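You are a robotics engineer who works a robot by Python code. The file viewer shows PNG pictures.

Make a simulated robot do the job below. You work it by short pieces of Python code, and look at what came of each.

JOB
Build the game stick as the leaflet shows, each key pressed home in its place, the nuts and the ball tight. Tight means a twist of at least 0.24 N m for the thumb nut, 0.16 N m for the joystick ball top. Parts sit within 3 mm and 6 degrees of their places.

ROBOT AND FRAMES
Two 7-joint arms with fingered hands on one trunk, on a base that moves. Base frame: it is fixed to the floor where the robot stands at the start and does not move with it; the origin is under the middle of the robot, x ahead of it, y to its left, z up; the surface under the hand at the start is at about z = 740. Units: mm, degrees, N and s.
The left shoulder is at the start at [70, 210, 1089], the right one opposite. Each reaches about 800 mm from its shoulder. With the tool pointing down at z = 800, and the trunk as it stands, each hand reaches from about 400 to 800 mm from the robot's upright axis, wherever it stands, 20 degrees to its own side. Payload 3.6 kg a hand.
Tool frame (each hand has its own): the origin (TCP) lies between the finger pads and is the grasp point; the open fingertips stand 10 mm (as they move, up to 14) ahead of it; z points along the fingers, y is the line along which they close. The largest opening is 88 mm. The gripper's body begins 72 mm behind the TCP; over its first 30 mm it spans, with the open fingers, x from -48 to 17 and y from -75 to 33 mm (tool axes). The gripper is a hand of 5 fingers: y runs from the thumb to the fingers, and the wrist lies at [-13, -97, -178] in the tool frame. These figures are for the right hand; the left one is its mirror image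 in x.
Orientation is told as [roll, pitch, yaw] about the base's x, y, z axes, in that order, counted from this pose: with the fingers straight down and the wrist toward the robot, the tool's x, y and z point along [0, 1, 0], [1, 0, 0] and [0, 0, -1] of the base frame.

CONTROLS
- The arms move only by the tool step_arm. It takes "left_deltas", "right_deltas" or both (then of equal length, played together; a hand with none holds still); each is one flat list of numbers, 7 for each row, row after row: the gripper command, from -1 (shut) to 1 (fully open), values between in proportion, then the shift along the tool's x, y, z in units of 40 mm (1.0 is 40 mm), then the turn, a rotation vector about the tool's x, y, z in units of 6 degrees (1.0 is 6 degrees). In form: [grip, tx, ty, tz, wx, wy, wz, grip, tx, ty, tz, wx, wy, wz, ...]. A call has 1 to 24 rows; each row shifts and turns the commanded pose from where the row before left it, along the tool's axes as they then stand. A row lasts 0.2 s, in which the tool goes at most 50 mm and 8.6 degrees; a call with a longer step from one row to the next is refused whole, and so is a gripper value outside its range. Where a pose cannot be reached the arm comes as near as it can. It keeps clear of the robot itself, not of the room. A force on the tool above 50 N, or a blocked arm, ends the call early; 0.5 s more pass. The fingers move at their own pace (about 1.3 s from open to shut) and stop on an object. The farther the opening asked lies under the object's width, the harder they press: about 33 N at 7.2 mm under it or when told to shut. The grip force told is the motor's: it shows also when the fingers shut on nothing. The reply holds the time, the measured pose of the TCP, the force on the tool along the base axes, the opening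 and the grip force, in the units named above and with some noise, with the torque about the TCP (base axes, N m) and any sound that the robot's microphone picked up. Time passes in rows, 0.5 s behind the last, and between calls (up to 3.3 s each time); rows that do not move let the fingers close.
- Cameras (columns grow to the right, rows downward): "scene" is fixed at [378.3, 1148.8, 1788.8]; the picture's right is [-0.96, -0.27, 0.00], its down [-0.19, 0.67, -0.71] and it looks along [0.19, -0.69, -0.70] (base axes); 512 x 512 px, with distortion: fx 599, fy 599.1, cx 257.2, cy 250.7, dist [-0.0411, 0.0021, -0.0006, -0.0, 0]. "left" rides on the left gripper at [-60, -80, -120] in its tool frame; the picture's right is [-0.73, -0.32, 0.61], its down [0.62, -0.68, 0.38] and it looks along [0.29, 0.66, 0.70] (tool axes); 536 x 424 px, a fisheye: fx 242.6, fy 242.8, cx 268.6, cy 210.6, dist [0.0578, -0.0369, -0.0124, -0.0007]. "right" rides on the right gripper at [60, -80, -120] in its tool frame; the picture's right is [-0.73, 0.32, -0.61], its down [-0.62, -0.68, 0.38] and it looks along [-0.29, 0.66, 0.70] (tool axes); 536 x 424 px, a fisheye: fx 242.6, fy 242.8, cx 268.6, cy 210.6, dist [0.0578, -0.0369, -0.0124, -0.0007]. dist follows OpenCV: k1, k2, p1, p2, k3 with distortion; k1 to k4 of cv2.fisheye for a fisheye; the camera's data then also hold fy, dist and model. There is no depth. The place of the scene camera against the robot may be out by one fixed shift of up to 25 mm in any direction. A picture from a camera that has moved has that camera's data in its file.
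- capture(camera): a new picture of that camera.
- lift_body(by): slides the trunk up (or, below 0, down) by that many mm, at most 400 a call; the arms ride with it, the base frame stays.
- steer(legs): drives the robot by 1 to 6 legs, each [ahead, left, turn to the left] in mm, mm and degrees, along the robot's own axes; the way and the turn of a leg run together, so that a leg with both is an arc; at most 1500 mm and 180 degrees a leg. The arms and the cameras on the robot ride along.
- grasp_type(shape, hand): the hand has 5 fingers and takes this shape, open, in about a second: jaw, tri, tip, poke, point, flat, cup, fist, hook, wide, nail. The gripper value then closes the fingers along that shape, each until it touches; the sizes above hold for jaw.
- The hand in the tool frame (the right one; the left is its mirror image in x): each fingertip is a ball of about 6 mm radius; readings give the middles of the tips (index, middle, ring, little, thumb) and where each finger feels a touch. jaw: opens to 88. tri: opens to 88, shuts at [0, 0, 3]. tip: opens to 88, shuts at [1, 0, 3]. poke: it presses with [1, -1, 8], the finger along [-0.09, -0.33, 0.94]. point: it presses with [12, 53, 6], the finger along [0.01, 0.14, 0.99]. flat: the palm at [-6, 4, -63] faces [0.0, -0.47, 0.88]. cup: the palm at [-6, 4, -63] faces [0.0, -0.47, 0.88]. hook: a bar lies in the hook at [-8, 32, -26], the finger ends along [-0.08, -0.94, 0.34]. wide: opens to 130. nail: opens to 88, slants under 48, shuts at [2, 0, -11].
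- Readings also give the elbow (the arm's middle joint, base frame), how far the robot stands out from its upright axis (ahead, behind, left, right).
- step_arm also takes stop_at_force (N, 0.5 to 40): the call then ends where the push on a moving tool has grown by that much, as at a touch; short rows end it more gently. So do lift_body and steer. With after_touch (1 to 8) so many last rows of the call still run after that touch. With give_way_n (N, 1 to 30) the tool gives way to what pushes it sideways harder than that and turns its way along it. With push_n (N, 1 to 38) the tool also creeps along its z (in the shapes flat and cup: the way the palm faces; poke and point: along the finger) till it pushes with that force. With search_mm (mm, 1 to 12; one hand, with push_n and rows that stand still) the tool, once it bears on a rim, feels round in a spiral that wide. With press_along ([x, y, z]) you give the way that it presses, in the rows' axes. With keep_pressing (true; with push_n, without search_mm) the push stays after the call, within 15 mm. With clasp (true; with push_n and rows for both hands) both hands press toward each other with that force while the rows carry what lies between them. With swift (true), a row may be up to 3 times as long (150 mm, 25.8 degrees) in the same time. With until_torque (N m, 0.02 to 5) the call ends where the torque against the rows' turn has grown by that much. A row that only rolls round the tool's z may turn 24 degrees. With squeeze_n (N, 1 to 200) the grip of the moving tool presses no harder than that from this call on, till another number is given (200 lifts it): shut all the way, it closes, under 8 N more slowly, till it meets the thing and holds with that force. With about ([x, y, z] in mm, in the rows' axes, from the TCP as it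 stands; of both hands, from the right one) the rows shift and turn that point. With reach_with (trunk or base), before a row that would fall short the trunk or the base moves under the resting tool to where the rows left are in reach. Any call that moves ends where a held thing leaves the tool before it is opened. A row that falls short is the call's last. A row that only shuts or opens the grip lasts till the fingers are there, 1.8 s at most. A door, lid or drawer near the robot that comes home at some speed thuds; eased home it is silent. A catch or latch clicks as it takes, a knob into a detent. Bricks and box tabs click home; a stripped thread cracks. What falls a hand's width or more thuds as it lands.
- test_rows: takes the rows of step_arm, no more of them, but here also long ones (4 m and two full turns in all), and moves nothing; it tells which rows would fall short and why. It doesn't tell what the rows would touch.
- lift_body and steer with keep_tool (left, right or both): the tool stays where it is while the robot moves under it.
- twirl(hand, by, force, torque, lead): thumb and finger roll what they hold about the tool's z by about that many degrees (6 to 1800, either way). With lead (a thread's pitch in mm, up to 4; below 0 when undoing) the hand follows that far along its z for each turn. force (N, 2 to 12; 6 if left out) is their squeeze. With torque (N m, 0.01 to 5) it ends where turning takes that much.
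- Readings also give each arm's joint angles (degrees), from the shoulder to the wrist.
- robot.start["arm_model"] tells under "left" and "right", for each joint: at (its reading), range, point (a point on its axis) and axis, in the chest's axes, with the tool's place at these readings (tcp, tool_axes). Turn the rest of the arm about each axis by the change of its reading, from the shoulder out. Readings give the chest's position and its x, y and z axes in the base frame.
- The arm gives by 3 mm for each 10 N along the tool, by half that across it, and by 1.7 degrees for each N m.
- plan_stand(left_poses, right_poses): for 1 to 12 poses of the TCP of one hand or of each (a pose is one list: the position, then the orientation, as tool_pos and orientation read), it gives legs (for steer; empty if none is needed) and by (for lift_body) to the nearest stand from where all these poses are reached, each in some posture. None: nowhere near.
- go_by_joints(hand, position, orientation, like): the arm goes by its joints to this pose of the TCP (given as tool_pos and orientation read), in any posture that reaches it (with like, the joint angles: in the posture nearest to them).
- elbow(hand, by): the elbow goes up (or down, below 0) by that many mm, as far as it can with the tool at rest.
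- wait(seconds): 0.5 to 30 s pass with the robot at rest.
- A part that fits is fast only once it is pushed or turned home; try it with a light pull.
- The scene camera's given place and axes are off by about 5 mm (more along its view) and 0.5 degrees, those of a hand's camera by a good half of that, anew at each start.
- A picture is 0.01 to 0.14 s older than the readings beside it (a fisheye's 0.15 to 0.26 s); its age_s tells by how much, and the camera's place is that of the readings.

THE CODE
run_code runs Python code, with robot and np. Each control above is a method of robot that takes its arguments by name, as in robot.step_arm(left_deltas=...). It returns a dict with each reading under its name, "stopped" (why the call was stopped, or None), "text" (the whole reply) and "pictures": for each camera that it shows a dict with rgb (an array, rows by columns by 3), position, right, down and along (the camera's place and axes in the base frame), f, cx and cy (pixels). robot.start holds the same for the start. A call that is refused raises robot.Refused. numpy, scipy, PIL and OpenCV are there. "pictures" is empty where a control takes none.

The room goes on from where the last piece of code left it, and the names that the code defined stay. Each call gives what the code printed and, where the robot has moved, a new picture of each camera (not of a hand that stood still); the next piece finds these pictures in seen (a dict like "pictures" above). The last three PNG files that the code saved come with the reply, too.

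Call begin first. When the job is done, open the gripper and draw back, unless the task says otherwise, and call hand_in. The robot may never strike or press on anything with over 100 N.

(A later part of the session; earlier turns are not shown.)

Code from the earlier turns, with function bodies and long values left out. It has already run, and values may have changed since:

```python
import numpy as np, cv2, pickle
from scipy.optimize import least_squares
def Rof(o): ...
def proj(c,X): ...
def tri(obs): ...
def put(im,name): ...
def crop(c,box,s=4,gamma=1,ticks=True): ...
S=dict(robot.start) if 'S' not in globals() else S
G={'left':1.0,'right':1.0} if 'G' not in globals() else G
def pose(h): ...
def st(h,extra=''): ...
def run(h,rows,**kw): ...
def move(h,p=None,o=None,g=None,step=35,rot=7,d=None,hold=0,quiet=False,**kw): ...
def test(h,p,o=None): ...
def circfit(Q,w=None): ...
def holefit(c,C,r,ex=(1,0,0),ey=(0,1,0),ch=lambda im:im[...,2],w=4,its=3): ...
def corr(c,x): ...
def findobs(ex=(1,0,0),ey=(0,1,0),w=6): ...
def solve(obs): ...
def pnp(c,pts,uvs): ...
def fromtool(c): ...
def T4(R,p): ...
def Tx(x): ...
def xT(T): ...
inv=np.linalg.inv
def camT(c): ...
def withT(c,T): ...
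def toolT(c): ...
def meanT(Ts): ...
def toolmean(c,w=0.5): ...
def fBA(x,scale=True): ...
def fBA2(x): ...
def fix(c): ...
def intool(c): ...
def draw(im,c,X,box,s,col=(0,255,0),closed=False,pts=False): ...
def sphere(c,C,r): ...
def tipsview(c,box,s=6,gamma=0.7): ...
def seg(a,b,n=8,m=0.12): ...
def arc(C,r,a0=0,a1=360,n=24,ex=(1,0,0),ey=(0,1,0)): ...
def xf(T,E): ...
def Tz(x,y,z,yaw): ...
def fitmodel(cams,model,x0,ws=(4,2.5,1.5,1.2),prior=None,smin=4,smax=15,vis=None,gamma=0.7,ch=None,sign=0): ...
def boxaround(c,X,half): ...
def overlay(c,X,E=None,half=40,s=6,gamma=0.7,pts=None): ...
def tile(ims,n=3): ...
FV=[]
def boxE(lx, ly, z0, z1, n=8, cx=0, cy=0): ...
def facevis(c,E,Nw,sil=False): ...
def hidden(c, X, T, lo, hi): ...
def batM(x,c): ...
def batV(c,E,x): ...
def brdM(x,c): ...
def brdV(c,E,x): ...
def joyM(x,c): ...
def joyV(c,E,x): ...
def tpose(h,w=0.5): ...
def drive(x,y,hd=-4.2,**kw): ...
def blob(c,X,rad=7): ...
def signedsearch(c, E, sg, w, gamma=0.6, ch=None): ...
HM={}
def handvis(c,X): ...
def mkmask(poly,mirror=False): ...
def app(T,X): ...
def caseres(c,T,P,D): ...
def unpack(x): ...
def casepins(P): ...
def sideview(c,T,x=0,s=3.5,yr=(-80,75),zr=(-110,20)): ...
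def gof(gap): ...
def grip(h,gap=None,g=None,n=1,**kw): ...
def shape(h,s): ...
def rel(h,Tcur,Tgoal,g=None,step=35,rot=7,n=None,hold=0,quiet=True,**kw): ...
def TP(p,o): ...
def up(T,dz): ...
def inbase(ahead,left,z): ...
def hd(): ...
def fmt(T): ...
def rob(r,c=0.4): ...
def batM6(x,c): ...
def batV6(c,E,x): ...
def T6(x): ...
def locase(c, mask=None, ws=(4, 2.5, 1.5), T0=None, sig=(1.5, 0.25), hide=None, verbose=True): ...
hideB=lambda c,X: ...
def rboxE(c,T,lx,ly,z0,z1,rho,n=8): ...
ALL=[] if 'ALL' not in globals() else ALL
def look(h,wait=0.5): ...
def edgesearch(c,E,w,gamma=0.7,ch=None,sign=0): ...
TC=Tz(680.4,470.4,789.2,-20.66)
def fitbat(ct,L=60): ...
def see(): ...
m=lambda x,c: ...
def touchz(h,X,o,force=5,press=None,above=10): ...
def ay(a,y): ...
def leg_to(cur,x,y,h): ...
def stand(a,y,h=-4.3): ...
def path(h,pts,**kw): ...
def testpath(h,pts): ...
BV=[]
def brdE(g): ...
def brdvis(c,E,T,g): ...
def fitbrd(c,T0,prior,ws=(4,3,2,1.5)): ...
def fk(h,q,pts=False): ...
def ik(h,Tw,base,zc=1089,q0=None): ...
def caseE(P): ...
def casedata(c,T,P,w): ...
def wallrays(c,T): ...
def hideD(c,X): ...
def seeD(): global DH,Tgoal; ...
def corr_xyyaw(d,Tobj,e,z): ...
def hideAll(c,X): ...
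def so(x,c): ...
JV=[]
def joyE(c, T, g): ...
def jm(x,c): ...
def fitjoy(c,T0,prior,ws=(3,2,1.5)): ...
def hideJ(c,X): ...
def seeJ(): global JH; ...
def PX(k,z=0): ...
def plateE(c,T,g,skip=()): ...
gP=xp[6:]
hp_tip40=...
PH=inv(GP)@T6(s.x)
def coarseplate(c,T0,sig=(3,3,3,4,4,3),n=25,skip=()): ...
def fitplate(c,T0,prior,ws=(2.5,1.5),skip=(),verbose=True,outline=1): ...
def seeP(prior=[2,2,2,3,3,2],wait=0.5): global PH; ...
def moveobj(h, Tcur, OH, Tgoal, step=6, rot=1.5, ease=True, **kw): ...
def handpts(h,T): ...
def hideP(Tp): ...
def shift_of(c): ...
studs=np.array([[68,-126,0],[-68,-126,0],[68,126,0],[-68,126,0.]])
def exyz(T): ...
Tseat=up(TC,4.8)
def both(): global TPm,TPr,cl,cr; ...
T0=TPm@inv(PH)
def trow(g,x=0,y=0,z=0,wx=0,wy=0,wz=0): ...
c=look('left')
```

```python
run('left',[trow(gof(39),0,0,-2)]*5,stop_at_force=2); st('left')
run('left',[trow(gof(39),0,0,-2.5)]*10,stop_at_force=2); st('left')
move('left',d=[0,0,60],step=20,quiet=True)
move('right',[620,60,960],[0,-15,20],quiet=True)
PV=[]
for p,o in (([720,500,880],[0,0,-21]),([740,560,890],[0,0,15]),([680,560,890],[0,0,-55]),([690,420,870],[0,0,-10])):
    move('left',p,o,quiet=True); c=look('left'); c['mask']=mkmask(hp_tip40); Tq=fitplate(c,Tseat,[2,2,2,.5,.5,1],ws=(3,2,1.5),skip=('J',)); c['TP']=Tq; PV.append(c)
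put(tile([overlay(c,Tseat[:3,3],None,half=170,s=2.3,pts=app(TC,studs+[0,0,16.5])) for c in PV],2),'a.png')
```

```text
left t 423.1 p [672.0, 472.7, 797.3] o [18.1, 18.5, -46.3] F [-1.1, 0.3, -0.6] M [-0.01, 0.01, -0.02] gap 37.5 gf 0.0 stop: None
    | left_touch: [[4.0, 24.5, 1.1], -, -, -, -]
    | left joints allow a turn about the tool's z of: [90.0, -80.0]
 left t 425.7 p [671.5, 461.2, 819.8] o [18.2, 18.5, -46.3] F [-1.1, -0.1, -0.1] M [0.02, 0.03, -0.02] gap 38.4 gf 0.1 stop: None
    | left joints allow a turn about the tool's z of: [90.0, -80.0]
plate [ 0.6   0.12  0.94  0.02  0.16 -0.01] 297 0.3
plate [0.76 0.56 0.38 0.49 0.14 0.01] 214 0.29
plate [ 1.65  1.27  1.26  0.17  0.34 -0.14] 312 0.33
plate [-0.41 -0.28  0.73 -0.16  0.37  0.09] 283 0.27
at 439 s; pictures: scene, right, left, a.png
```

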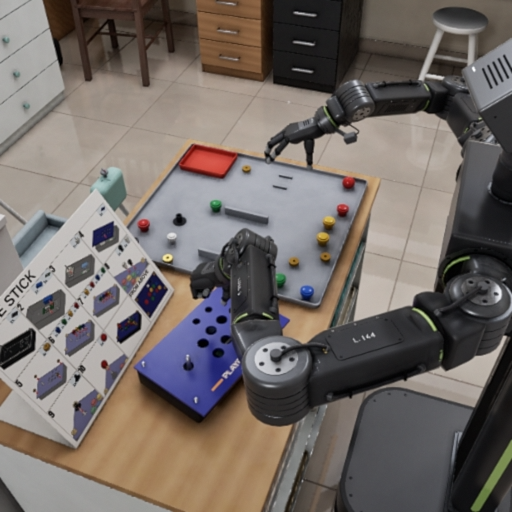

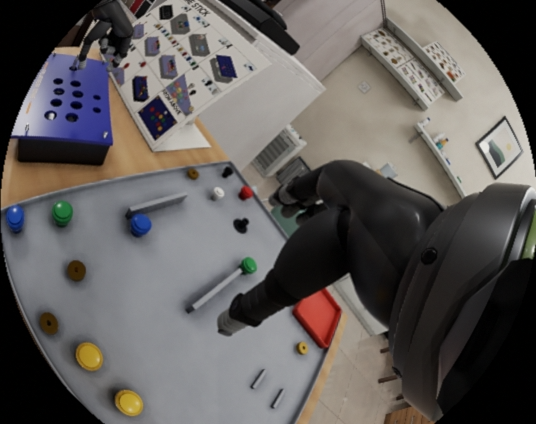

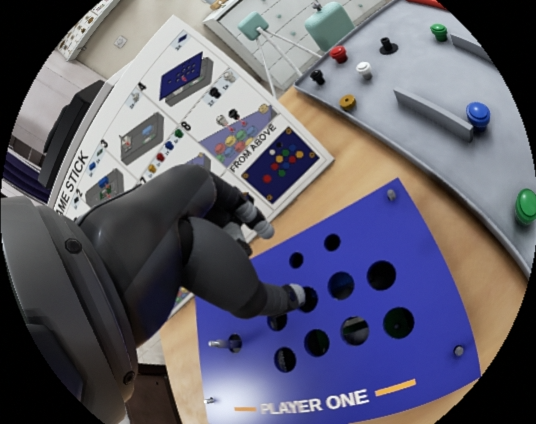

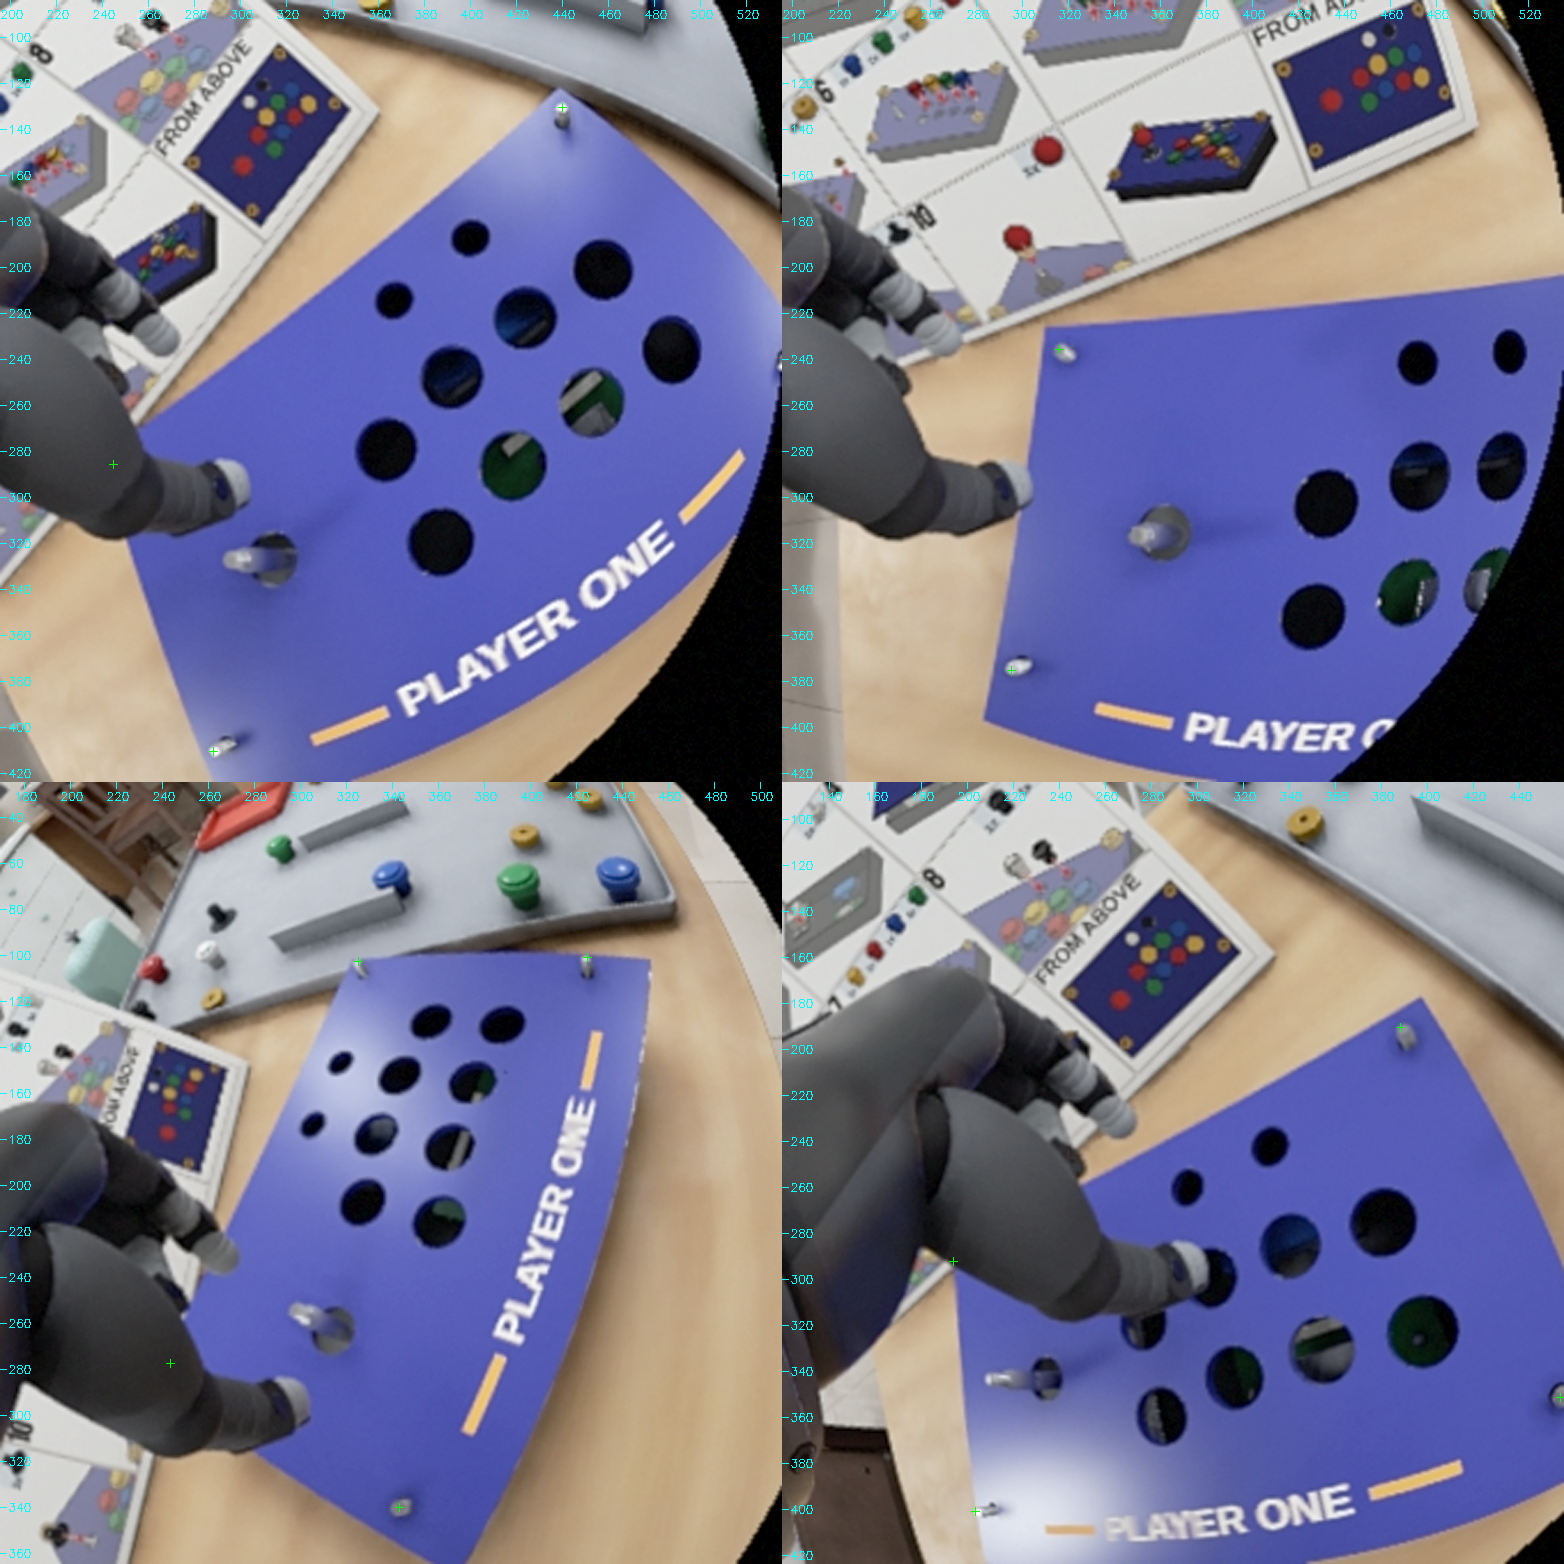

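```python
def pm(x,c):
    i=[k for k,cc in enumerate(PV) if cc is c][0]; g=gP.copy(); g[[0,1,2,4,5,6]]=x[:6]
    E,v=plateE(c,c['TP']@T6(x[6+6*i:12+6*i]),g,('J','cBL','cBR','cFL','cFR')); return E,v
xx,info=fitmodel(PV,lambda x,c:pm(x,c)[0],np.r_[gP[[0,1,2,4,5,6]],np.zeros(24)],ws=(2,1.5),vis=lambda c,E,x:pm(x,c)[1],prior=[.5,.5,.5,.5,.5,.5]+[2,2,2,.5,.5,.5]*4); print(xx[:6],info)
for i,c in enumerate(PV): print(exyz(inv(Tseat)@c['TP']@T6(xx[6+6*i:12+6*i])))
lib19=r'''
def cylE(c,T,r,z0,z1,n=24,top=True):
    # silhouette of an upright cylinder: top circle, near half of the bottom circle, two side lines
    o=app(inv(T),c['position']); ph=np.arctan2(o[1],o[0]); D=np.hypot(o[0],o[1]); al=np.arccos(min(r/max(D,1e-6),0.999))
    Et=arc([0,0,z1],r,np.degrees(ph),np.degrees(ph)+360,n); Eb=arc([0,0,z0],r,np.degrees(ph-al*.92),np.degrees(ph+al*.92),n//2)
    Es=[seg([r*np.cos(a),r*np.sin(a),z0],[r*np.cos(a),r*np.sin(a),z1],4,0.2) for a in (ph-al,ph+al)]
    vt=np.ones(n); a=np.linspace(0,2*np.pi,n,endpoint=False); near=np.minimum(a,2*np.pi-a)<al
    if not top: vt[near]=0
    else: vt[near]=0.4
    vb=np.ones(n//2+8)*(D>r*1.3)
    return xf(T,np.concatenate([Et,Eb]+Es)),np.r_[vt,vb]
def nutE(c,T,g):
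    E,v=cylE(c,T,g[0],0,g[1]); Eh=xf(T,arc([0,0,g[1]],g[2],n=12))
    E=np.concatenate([E,Eh]); return E,np.r_[v,np.ones(12)]*handvis(c,E[:,0])
def blobsof(c,lo,hi,near,rad=25):
    hsv=cv2.cvtColor(np.ascontiguousarray(c['rgb']),cv2.COLOR_RGB2HSV); m=cv2.inRange(hsv,lo,hi)
    n,lab,stt,cen=cv2.connectedComponentsWithStats(m); uv=proj(c,np.array(near,float)); best=None
    for i in range(1,n):
        d=np.linalg.norm(cen[i]-uv)
        if stt[i,4]>25 and d<rad and (best is None or d<best[0]): best=(d,cen[i])
    return None if best is None else best[1]
'''
open('lib19.py','w').write(lib19); exec(lib19)
pool=FV+JV+BV+[c for c in ALL if c['name']=='right']
def seenin(X,maxd=330):
    X=np.array(X,float); return [c for c in pool if np.linalg.norm(X-c['position'])<maxd and handvis(c,X+np.array([[0,0,0],[15,15,0],[-15,15,0],[15,-15,0],[-15,-15,0]])).all()]
NUT={}
for k,X in {'A':(582,168,750),'B':(511,131,750),'C':(796,-157,750),'D':(873,243,750)}.items():
    o=[(c,blobsof(c,(12,70,60),(32,255,255),X,12)) for c in seenin(X,420)]; o=[a for a in o if a[1] is not None]; Xn,e=tri(o); NUT[k]=Xn; print(k,Xn,len(o),np.median(e))
cams=seenin(NUT['C'],300)
xn,info=fitmodel(cams,lambda x,c:nutE(c,Tz(*x[:3],0),x[3:])[0],[NUT['C'][0],NUT['C'][1],744.5,12,11,3],vis=lambda c,E,x:nutE(c,Tz(*x[:3],0),x[3:])[1],ws=(3,2,1.5)); print(xn,info,len(cams))
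put(tile([overlay(c,NUT['C'],nutE(c,Tz(*xn[:3],0),xn[3:])[0],half=20,s=9) for c in cams[:8]],4),'a.png')
```

```text
[  81.83 -100.02  139.85   12.16    8.28   10.81] {'n': 988, 'N': 1888, 'med': 0.08}
[ 0.45  0.29  1.11 -0.06 -0.08  0.03]
[ 0.57  0.87  1.04  0.07 -0.07  0.  ]
[ 1.58  1.43  1.42  0.11  0.14 -0.01]
[-0.47 -0.39  0.86 -0.13  0.17  0.07]
A [576.57 166.38 754.74] 11 1.3
B [507.07 131.54 756.03] 2 0.0
C [ 792.68 -158.26  752.44] 17 0.4
D [ 773.94   62.9  1006.07] 1 0.0
[ 792.82 -158.22  742.49   11.95   14.92    3.09] {'n': 273, 'N': 280, 'med': 0.45} 5
at 439 s; pictures: a.png
```

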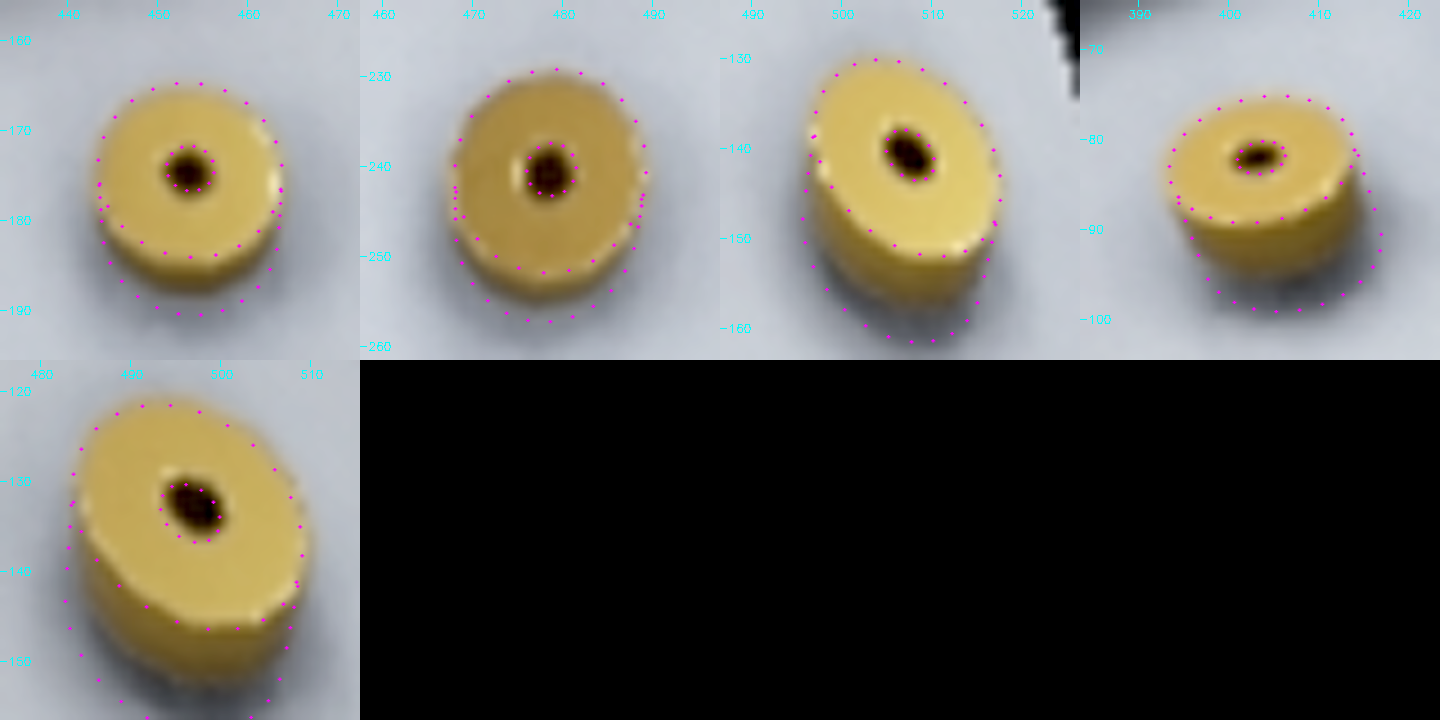

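```python
gP[[0,1,2,4,5,6]]=xx[:6]; Tseat=up(TC,5.8)@Tz(0.3,0.3,0,0)
move('right',inbase(450,-300,1000),[0,-15,hd()+10],quiet=True)
move('left',inbase(500,200,900),[0,0,-10],quiet=True)
stand(70,20)
NV=[]
for p,o in (([580,170,810],[0,0,-10]),([590,190,800],[0,0,-45]),([600,160,810],[0,0,25]),([520,200,830],[0,-10,-30])):
    t=test('left',p,o)
    if not t.startswith('every'): print(p,o,t); continue
    move('left',p,o,quiet=True); c=look('left'); c['mask']=mkmask(hp_tip40); NV.append(c)
put(tile([overlay(c,NUT[k],None,half=26,s=7.5) for k in 'AB' for c in NV],4),'a.png')
```

```text
base [75.7, 24.2, -4.2]
at 453 s; pictures: scene, right, left, a.png
```

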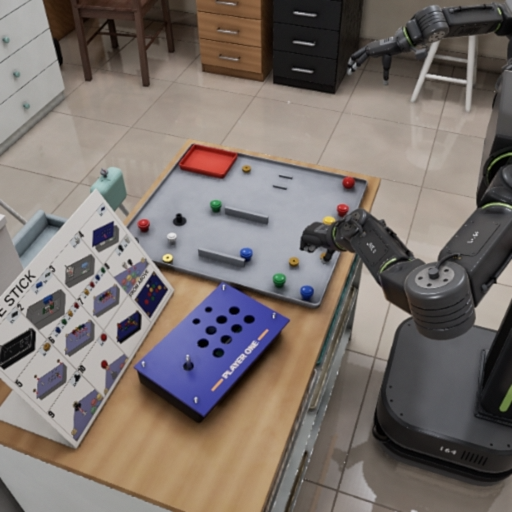

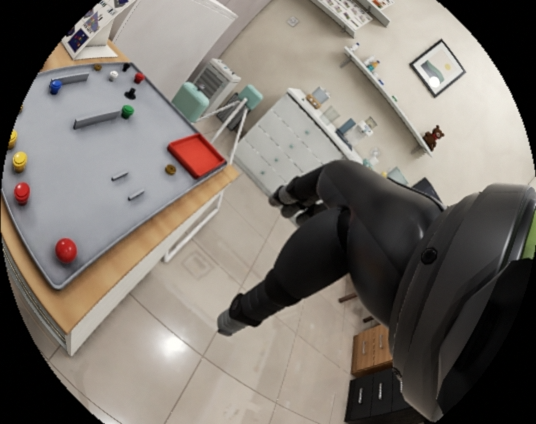

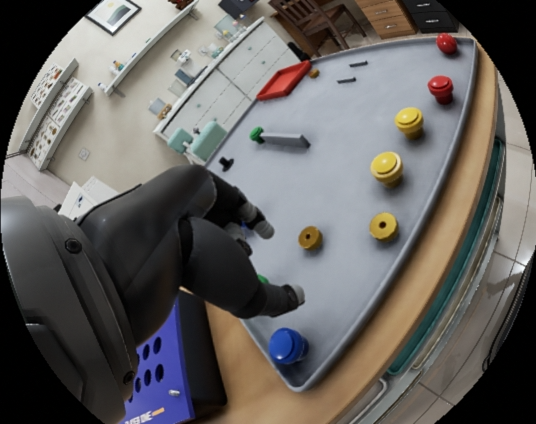

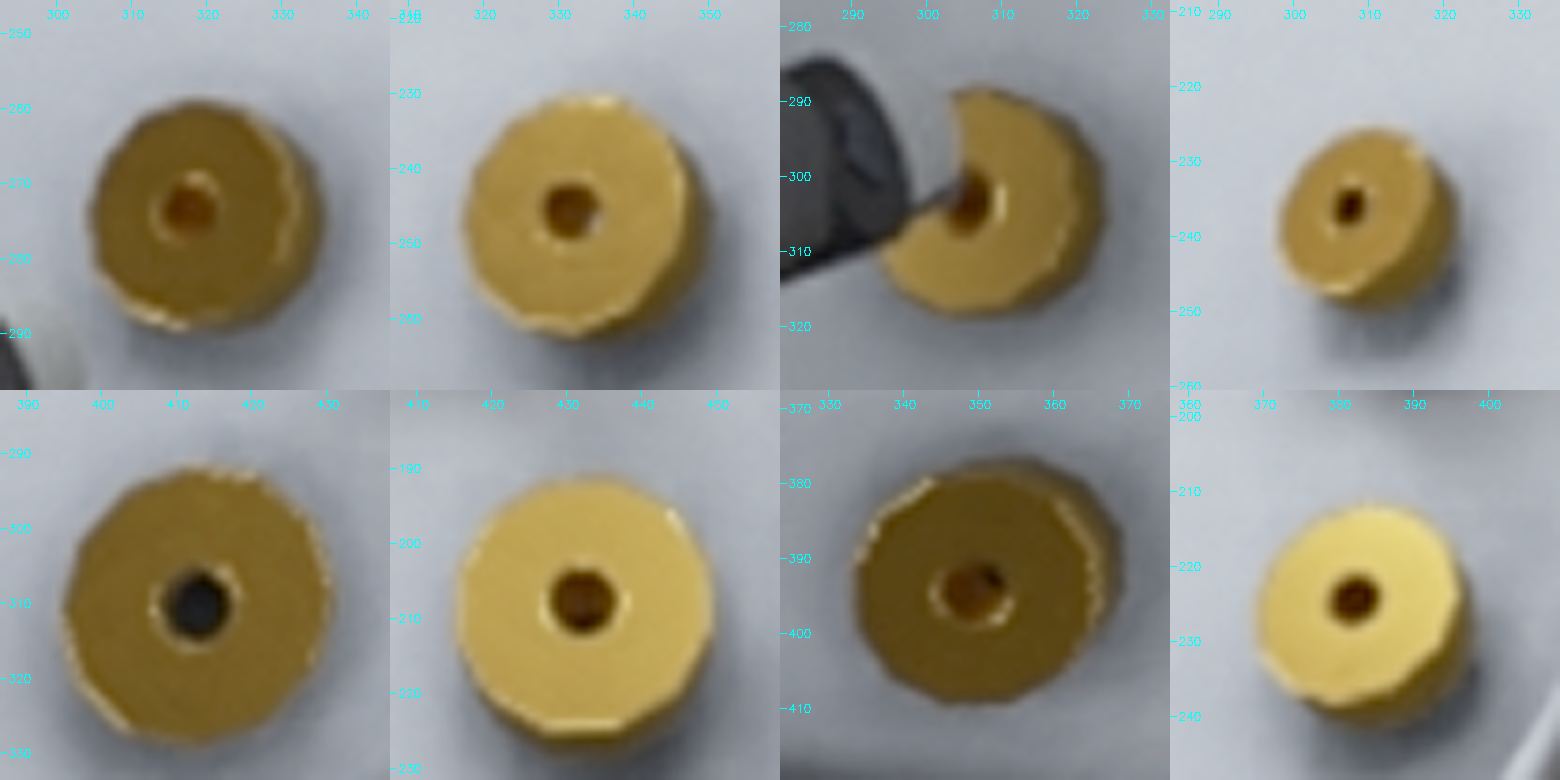

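```python
lib20=r'''
def cylS(c,T,r,z0,z1,n=24):
    # silhouette only, tangents ccw in the picture sense are not needed: returns samples and an inside point for each
    o=app(inv(T),c['position']); ph=np.arctan2(o[1],o[0]); D=np.hypot(o[0],o[1]); al=np.arccos(min(r/max(D,1e-6),1.0))
    a=np.linspace(0,2*np.pi,n,endpoint=False)+np.pi/n; near=np.minimum(a,2*np.pi-a)<al
    E=arc([0,0,0],r,np.degrees(ph+np.pi/n),np.degrees(ph+np.pi/n)+360,n); E[:,0,2]=np.where(near,z0,z1)
    Es=[seg([r*np.cos(a),r*np.sin(a),z0],[r*np.cos(a),r*np.sin(a),z1],3,0.25) for a in (ph-al,ph+al)]
    return xf(T,np.concatenate([E]+Es)),np.r_[np.ones(n),np.ones(6)*(D>r*1.5)]
def colsearch(c,E,inside,w,ch,gamma=1.0):
    q1,nn,s1=edgesearch(c,E,w,gamma,ch,1); q2,_,s2=edgesearch(c,E,w,gamma,ch,-1)
    pos=((proj(c,inside)-proj(c,E[:,0]))*nn).sum(1)>0
    return np.where(pos[:,None],q1,q2),nn,np.where(pos,s1,s2)
def fitcol(cams,model,x0,prior,ws=(4,2.5,1.5),smin=4,smax=14):
    # model(x,c) -> list of (E,vis,inside point,channel)
    x=np.array(x0,float); x0=x.copy()
    for w in ws:
        data=[]
        for c in cams:
            dd=[]
            for E,v,ins,ch in model(x,c):
                q,nn,s=colsearch(c,E,ins,w,ch); dd.append((q,nn,v*handvis(c,E[:,0])*np.clip(s/smax,0,1)*(s>smin)))
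            data.append(dd)
        def f(y):
            out=[rob(((proj(c,m[0][:,0])-q)*nn).sum(1)*wt,max(.4,w/4)) for c,dd in zip(cams,data) for m,(q,nn,wt) in zip(model(y,c),dd)]
            return np.concatenate(out+[(y-x0)/np.array(prior,float)*0.5])
        s=least_squares(f,x,x_scale=1.0); x=s.x
    wt=np.concatenate([d[2] for dd in data for d in dd]); r=s.fun[:len(wt)][wt>0]
    return x,dict(n=int((wt>0).sum()),med=round(float(np.median(np.abs(r))),2) if len(r) else None)
chY=lambda V:(V[...,0]-V[...,2])/(V[...,0]+V[...,2]+30)*200
chDark=lambda V:-V[...,1]
gN=np.array([11.8,10,2.9]) if 'gN' not in globals() else gN
def nutM(c,T,g=None):
    # origin: centre of the nut's top
    g=gN if g is None else g
    E,v=cylS(c,T,g[0],-g[1],0); return [(E,v,app(T,[0,0,-g[1]/2]),chY),(xf(T,arc([0,0,-0.4],g[2],n=12)),np.ones(12)*0.8,app(T,[0,0,-0.4]),chDark)]
def allE(ms): return np.concatenate([m[0][m[1]>0] for m in ms])
'''
open('lib20.py','w').write(lib20); exec(lib20)
def mm(x,c):
    i=[k for k,cc in enumerate(NV) if cc is c][0]; o=x[8+3*i:11+3*i]
    return nutM(c,Tz(*(np.r_[x[:2],x[4]]+o),0),x[5:8])+nutM(c,Tz(*(np.r_[x[2:4],x[4]]+o),0),x[5:8])
xn,info=fitcol(NV,mm,np.r_[NUT['A'][:2],NUT['B'][:2],757,gN,np.zeros(12)],[5,5,5,5,3,1,3,1]+[.4]*12); print(xn,info)
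put(tile([overlay(c,NUT[k],allE(mm(xn,c)),half=26,s=7.5) for k in 'AB' for c in NV],4),'a.png')
```

```text
[576.87 167.86 507.3  132.76 756.86  11.51   8.26   2.96  -0.77   0.1   -0.25   0.49   0.17   0.47  -0.31  -0.62  -0.32   0.59   0.37   0.1 ] {'n': 309, 'med': 0.23}
at 453 s; pictures: a.png
```

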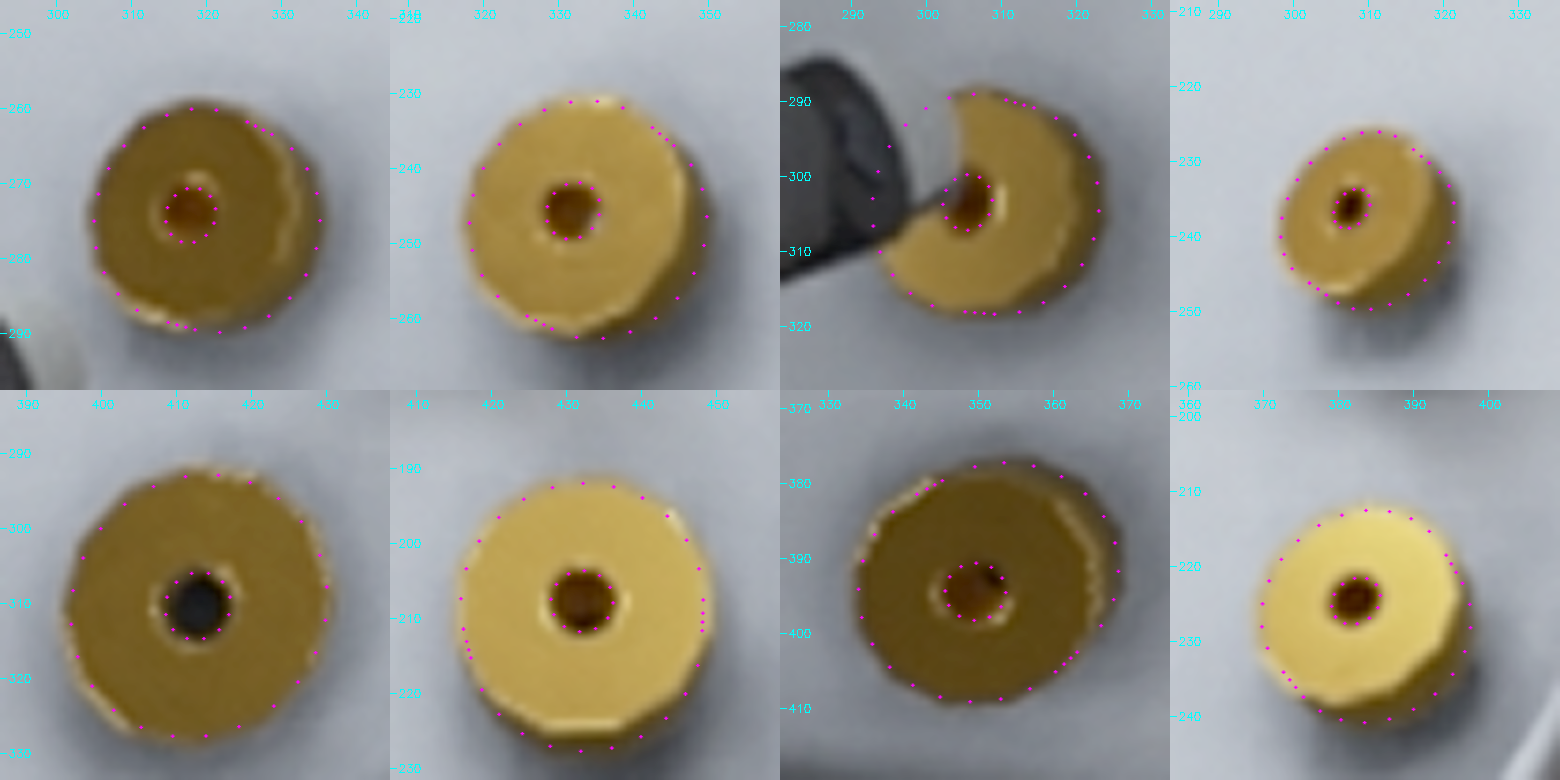

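```python
lib21=r'''
hp_tip24=[(0,190),(75,210),(185,160),(215,165),(250,203),(276,236),(268,248),(252,246),(252,252),(265,276),(298,272),(302,292),(275,310),(245,318),(185,292),(140,345),(130,424),(0,424)]
M24=mkmask(hp_tip24); M40=mkmask(hp_tip40)
def pickround(X,model,yaw,dz,gap,sq,zs=0.6,hover=45,look2=14,close=True):
    # X: the model's origin in the world; dz: TCP height over it
    X=np.array(X,float); R=Rof([0,0,yaw])
    move('left',X+[0,0,dz+hover],R,g=gof(gap),quiet=True,step=25)
    for hgt,ws in ((look2,(7,4,2.5,1.5)),(0,(3,2,1.5))):
        c=look('left'); c['mask']=M40
        X,info=fitcol([c],lambda x,c:model(c,Tz(*x,0)),X,[4,4,zs],ws=ws); print('fit',X,info)
        if info['n']<12 or info['med']>0.7: raise Exception('bad fit')
        r=rel('left',c['T'],T4(R,X+[0,0,dz+hgt]),step=8 if hgt else 3,stop_at_force=3)
    c=look('left'); c['mask']=M40
    X,info=fitcol([c],lambda x,c:model(c,Tz(*x,0)),X,[2,2,zs],ws=(3,2,1.5)); o=app(inv(c['T']),X); print('in tool',o,info,S.get('left_touch'))
    if np.hypot(o[0],o[1])>0.7 and np.hypot(o[0],o[1])<4: run('left',[trow(G['left'],o[0],o[1],0)])
    put(overlay(c,X,allE(model(c,Tz(*X,0))),half=50,s=6),'a.png')
    if close: grip('left',g=-1,squeeze_n=sq); st('left')
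    return X
def trow(g,x=0,y=0,z=0,wx=0,wy=0,wz=0): return [g,x/40,y/40,z/40,wx/6,wy/6,wz/6]
def inhand(model,O,prior=(1.5,1.5,0.7),mask=None,c=None,tilt=None):
    c=look('left') if c is None else c; ct=intool(c); ct['mask']=M24 if mask is None else mask
    pr=list(prior)+([1e-3,1e-3] if tilt is None else [tilt,tilt])
    x,info=fitcol([ct],lambda x,c:model(c,O@T6(np.r_[x,0])),np.zeros(5),pr,ws=(3,2,1.5)); O=O@T6(np.r_[x,0])
    print('in hand',O[:3,3],'axis',O[:3,2]*57.3,info); c['ov']=overlay(ct,O[:3,3],allE(model(ct,O)),half=40,s=8)
    return O,c
def O0(dz): return inv(TP([0,0,dz],[0,0,0]))
'''
open('lib21.py','w').write(lib21); exec(lib21)
gN=np.array([11.55,8.6,2.95])
X=pickround([576.9,167.9,756.9],nutM,-20,0,38,10)
move('left',d=[0,0,12],step=3,stop_at_force=6); move('left',d=[0,0,60],step=20,quiet=True)
NH,c=inhand(nutM,O0(0)); put(c['ov'],'b.png')
```

```text
fit [576.84 168.24 756.55] {'n': 39, 'med': 0.27}
fit [577.03 167.35 755.84] {'n': 39, 'med': 0.24}
in tool [0.61 0.56 0.18] {'n': 38, 'med': 0.25} [[4.0, 24.5, 1.1], None, None, None, None]
 left t 461.6 p [578.5, 169.9, 756.8] o [0.1, -0.3, -20.0] F [-0.3, 0.5, -0.2] M [0.03, 0.0, -0.03] gap 21.7 gf 10.4 stop: None
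    | left_mean force: [-0.05, 0.11, -0.01]
    | left_touch: [[0.0, 13.0, 2.8], -, -, -, [0.3, -11.7, 2.1]]
    | right_mean force: [0.07, -0.06, -0.24]
    | left joints allow a turn about the tool's z of: [30.0, -130.0]
 left t 463.0 p [577.4, 169.1, 767.6] o [0.1, -0.3, -20.0] F [-0.1, 0.0, -0.2] M [-0.02, 0.03, 0.01] gap 21.1 gf 10.0 stop: None
    | left_touch: [[-0.2, 13.5, 2.4], -, -, -, [-0.8, -12.2, 1.7]]
    | left joints allow a turn about the tool's z of: [30.0, -130.0]
in hand [-0.29  0.57  0.24] axis [ -0.    0.  -57.3] {'n': 25, 'med': 0.24}
at 465 s; pictures: scene, left, a.png, b.png
```

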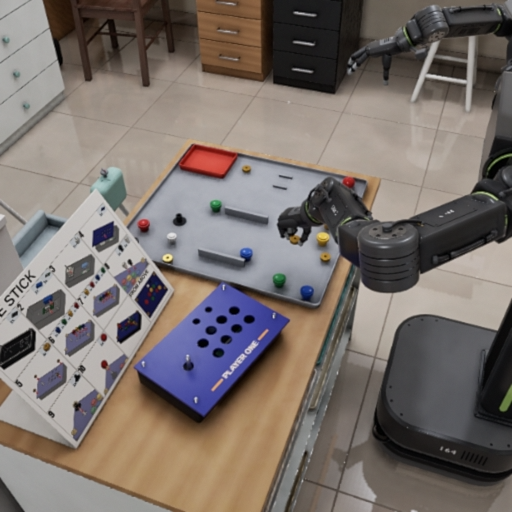

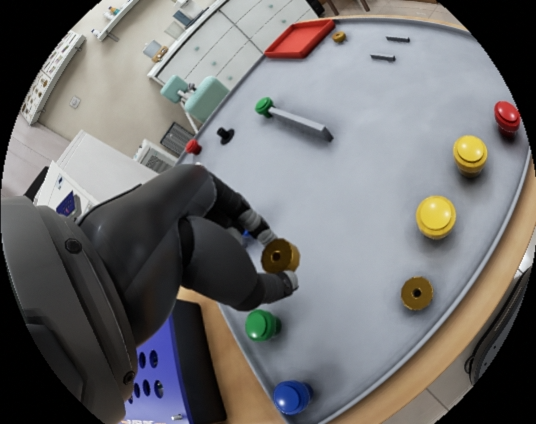

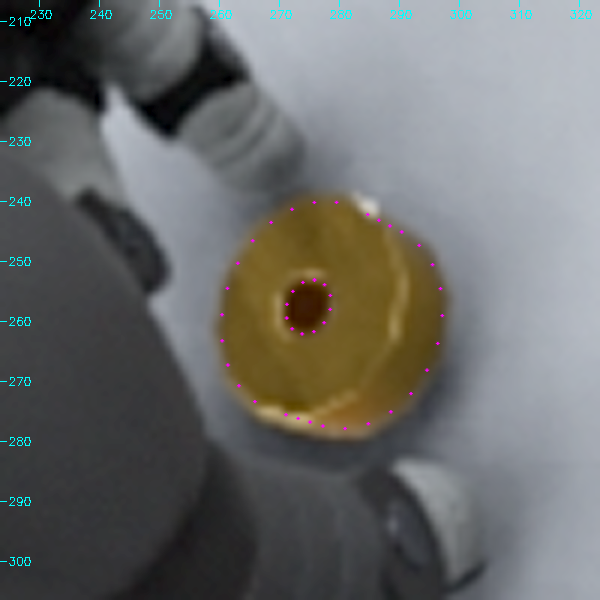

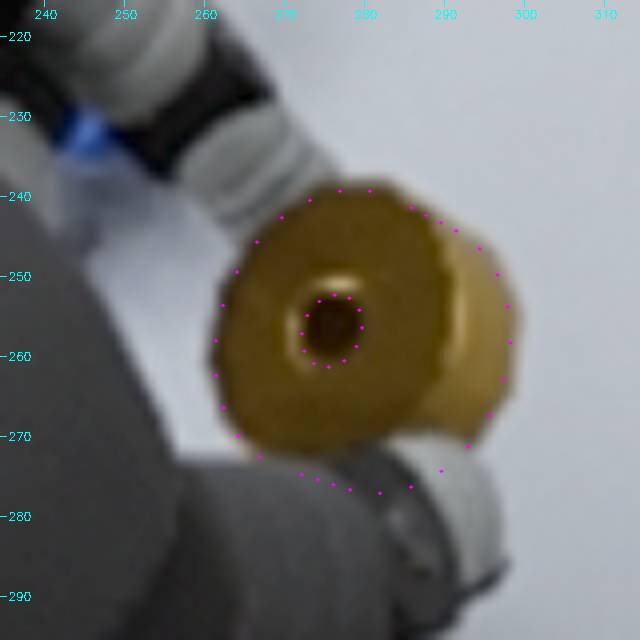

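```python
lib22=r'''
def upd(r):
    for k in [k for k in S if k.endswith('_touch')]: S.pop(k)
    for k,v in r.items():
        if k!='pictures': S[k]=v
    return r
'''
open('lib22.py','w').write(lib22); exec(lib22)
move('left',inbase(520,200,900),[0,0,-20],quiet=True,step=25)
stand(110,240)
move('right',[725,125,975],[0,-35,35],quiet=True)
move('left',[760,270,1020],[0,0,-40],quiet=True,step=25)
cr=look('right'); NH,cl=inhand(nutM,NH)
put(sideview(cr,cl['T'],s=10,yr=(-40,40),zr=(-20,30)),'a.png'); print(app(inv(cl['T']),cr['position']))
```

```text
base [124.6, 235.7, -4.1]
in hand [-0.25  1.3   0.28] axis [ -0.    0.  -57.3] {'n': 25, 'med': 0.19}
[-251.84  -27.38   -8.28]
at 474 s; pictures: scene, right, left, a.png
```

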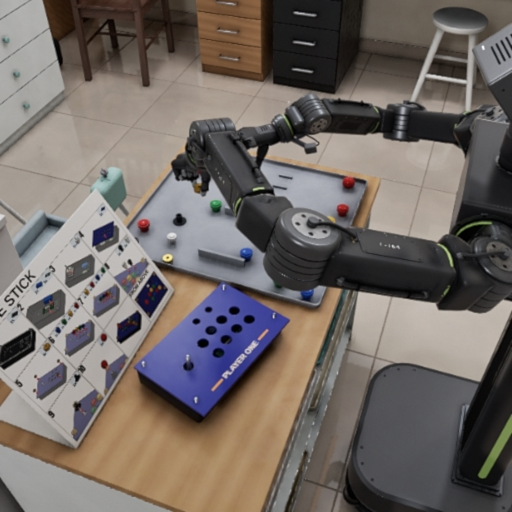

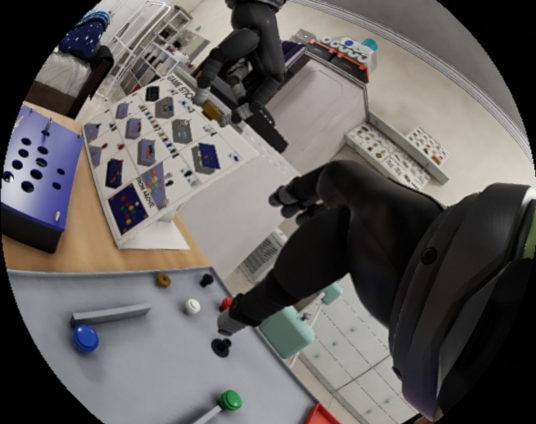

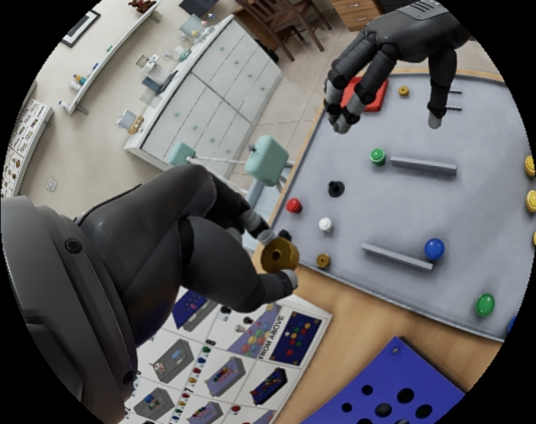

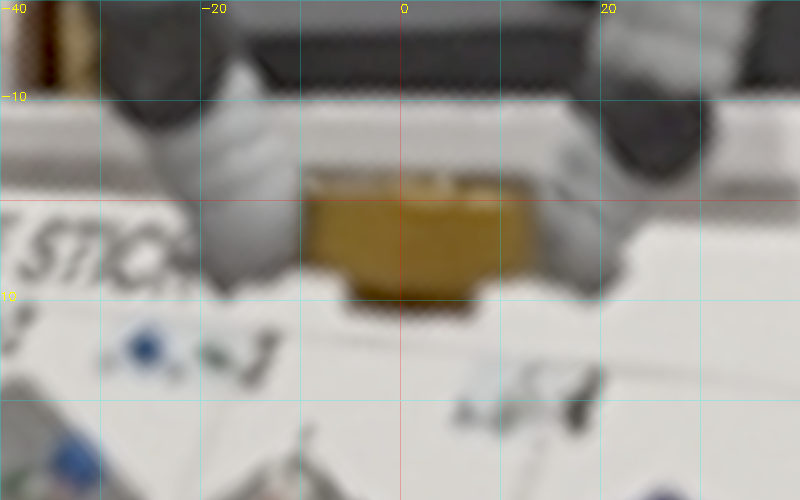

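```python
lib23=r'''
FILLED=set() if 'FILLED' not in globals() else FILLED
def locplate(c,mask=None,hide=None,verbose=False,ws=(3,2,1.5),prior=(2,2,1.5,.2,.2,.4)):
    c=dict(c); 
    if mask is not None: c['mask']=mask
    m=c.get('mask',HM[c['name']]).copy()
    for X,r in ([] if hide is None else hide)+obstacles():
        uv=proj(c,sphere(c,np.array(X,float),r))
        if np.abs(uv).max()<2000: cv2.fillPoly(m,[np.round(uv).astype(np.int32)],1)
    c0=c.get('mask',HM[c['name']]); c['mask']=m
    skip=('cBL','cBR','cFL','cFR','J')+tuple(FILLED)
    Tq=fitplate(c,Tseat,list(prior),ws=ws,skip=skip,verbose=verbose)
    D=Tseat@inv(Tq); d=withT(c,D@camT(c)); d['T']=D@c['T']; d['TP']=Tq
    E,v=plateE(d,Tseat,gP,skip); d['E']=E[v>0]; d['mask']=c0; return d
def obstacles():
    o=[(app(Tseat,PX('J',z)),8) for z in (5,15,25,33)]
    for k in ('cBL','cBR','cFL','cFR'): o.append((app(Tseat,PX(k,8)),16 if k in FILLED else 7))
    for k in FILLED:
        if k[0] in 'tbs': o.append((app(Tseat,PX(k,4)),17 if k[0]!='s' else 13))
    return o
chNotBlue=lambda V:(V[...,0]-V[...,2])
def studM(c,T,r=2.9,h=10.6):
    E,v=cylS(c,T,r,0.5,h,12); return [(E,v,app(T,[0,0,5]),chNotBlue)]
'''
open('lib23.py','w').write(lib23); exec(lib23)
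move('right',[600,0,1000],[0,-15,10],quiet=True)
SV=[]
for k,dz,yaw in (('cFR',45,10),('cFR',45,-40)):
    move('left',app(Tseat,PX(k,13+11+dz)),[0,0,yaw],quiet=True,step=25); c=look('left')
    SV.append(locplate(c,M24,[(app(c['T'],[0,0,6]),16)],verbose=True))
cams=SV+[locplate(c) for c in PV]
ST={}
for k in ('cFR','cBR','cFL','cBL'):
    cc=[c for c in cams if handvis(c,app(Tseat,PX(k,5))[None]).all()]
    x,info=fitcol(cc,lambda x,c:studM(c,Tseat@Tz(x[0],x[1],0,0),x[2],x[3]),np.r_[PX(k)[:2],2.9,10.6],[1,1,.3,1],ws=(2,1.5)); print(k,x-np.r_[PX(k)[:2],0,0],info,len(cc)); ST[k]=x
k='cFR'; put(tile([overlay(c,app(Tseat,PX(k,5)),allE(studM(c,Tseat@Tz(*ST[k][:2],0,0),*ST[k][2:])),half=20,s=9) for c in cams],3),'a.png')
```

```text
plate [-1.39 -0.21  0.35 -0.02 -0.05 -0.13] 133 0.28
plate [ 1.34  0.37 -0.09 -0.02  0.08 -0.03] 118 0.22
cFR [-0.29 -0.13  3.23  7.52] {'n': 71, 'med': 0.28} 4
cBR [-0.66 -0.13  3.1   8.05] {'n': 70, 'med': 0.25} 4
cFL [-0.73 -0.46  3.18  8.27] {'n': 68, 'med': 0.25} 5
cBL [-1.15 -0.89  2.96  9.11] {'n': 30, 'med': 0.23} 2
at 482 s; pictures: scene, right, left, a.png
```

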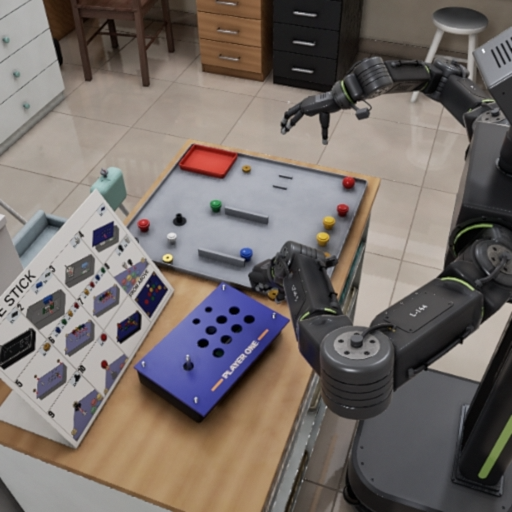

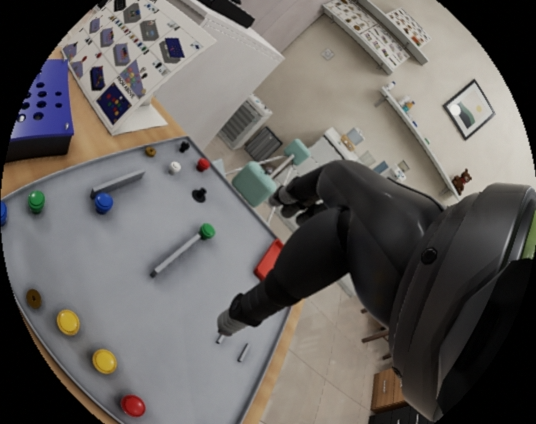

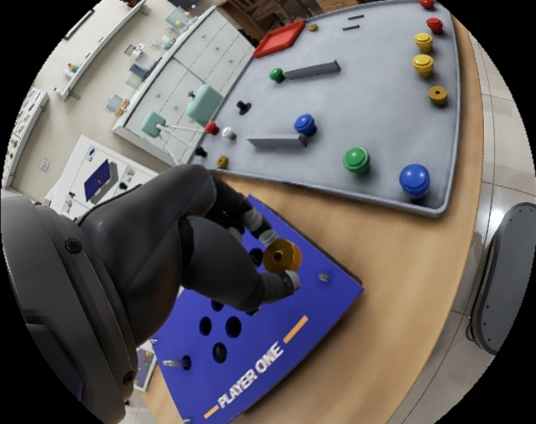

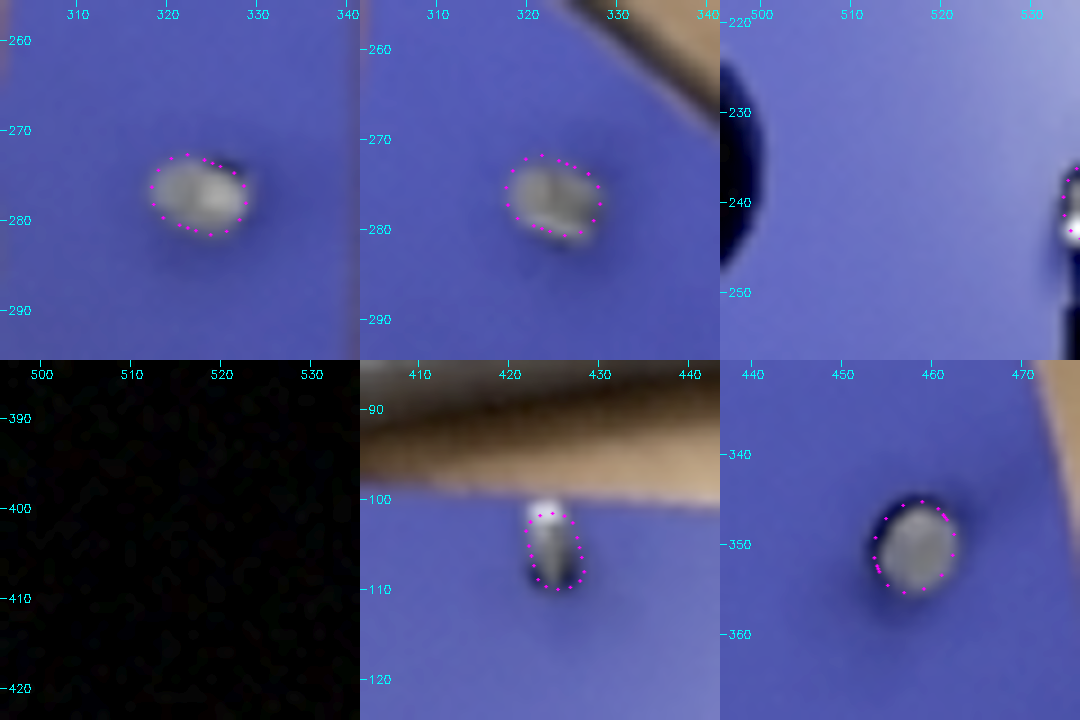

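```python
def SX(k,z=0): return app(Tseat,PX(k,z)+[-0.45,-0.25,0])
def seeN(k,model=nutM,z0=13,hide=16):
    global NH
    NH,c=inhand(model,NH); d=locplate(c,M24,[(app(c['T'],[0,0,6]),hide)],verbose=False)
    e=inv(Tseat)[:3,:3]@(app(d['T']@NH,[0,0,-z0])-SX(k)); print('   err (bottom)',e,'loc',xT(inv(Tseat)@d['TP']),S['left_mean force']); return d,e
def toN(d,k,R,z,z0=13,**kw):
    Tg=T4(R,SX(k,z)-R@app(NH,[0,0,-z0])); return rel('left',d['T'],Tg,**kw)
k='cFR'; R=Rof([0,0,10])
move('left',SX(k,13+11+30),R,quiet=True,step=25)
d,e=seeN(k); toN(d,k,R,14,step=6,stop_at_force=2.5)
for i in range(3):
    d,e=seeN(k)
    if np.hypot(*e[:2])<0.4: break
    toN(d,k,R,13.5,step=2)
toN(d,k,R,4,step=1,stop_at_force=2.5,quiet=False); d,e=seeN(k)
put(overlay(d,SX(k),d['E'],half=120,s=4),'a.png'); put(d['ov'],'b.png')
```

```text
in hand [-1.74 -0.05  0.68] axis [ -0.    0.  -57.3] {'n': 27, 'med': 0.19}
   err (bottom) [-0.35 -2.48 40.24] loc [-0.37 -0.06 -0.    0.04 -0.06  0.01] [-0.39, -0.28, -0.69]
in hand [-1.73 -0.07  0.67] axis [ -0.    0.  -57.3] {'n': 27, 'med': 0.27}
   err (bottom) [ 2.35  1.69 12.73] loc [-2.21 -0.89  0.78 -0.02  0.07  0.31] [-0.17, 0.22, -0.1]
in hand [-1.81 -0.11  0.64] axis [ -0.    0.  -57.3] {'n': 29, 'med': 0.31}
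   err (bottom) [-0.14 -0.34 13.29] loc [-2.1  -0.92  1.18  0.03  0.1   0.15] [0.5, 0.35, 0.01]
 left t 490.5 p [568.4, 377.4, 817.0] o [0.1, -0.1, 10.5] F [0.3, -0.8, -0.6] M [0.03, 0.01, 0.0] gap 19.9 gf 10.3 stop: stopped in row 10 (left hand): the force on the tool changed by as much as was asked; the commanded pose now lies on the row's line, as far along as the tool got
    | left_touch: [[-1.2, 12.1, 3.1], -, -, -, [-1.6, -12.4, 2.6]]
    | left joints allow a turn about the tool's z of: [60.0, -80.0]
    | stopped in row 10 (left hand): the force on the tool changed by as much as was asked; the commanded pose now lies on the row's line, as far along as the tool got
in hand [-1.42  0.39  0.64] axis [ -0.    0.  -57.3] {'n': 22, 'med': 0.17}
   err (bottom) [-1.08  0.11  8.06] loc [-2.3  -1.2   1.49 -0.01  0.06  0.23] [-0.03, 0.09, 0.16]
at 491 s; pictures: scene, left, a.png, b.png
```

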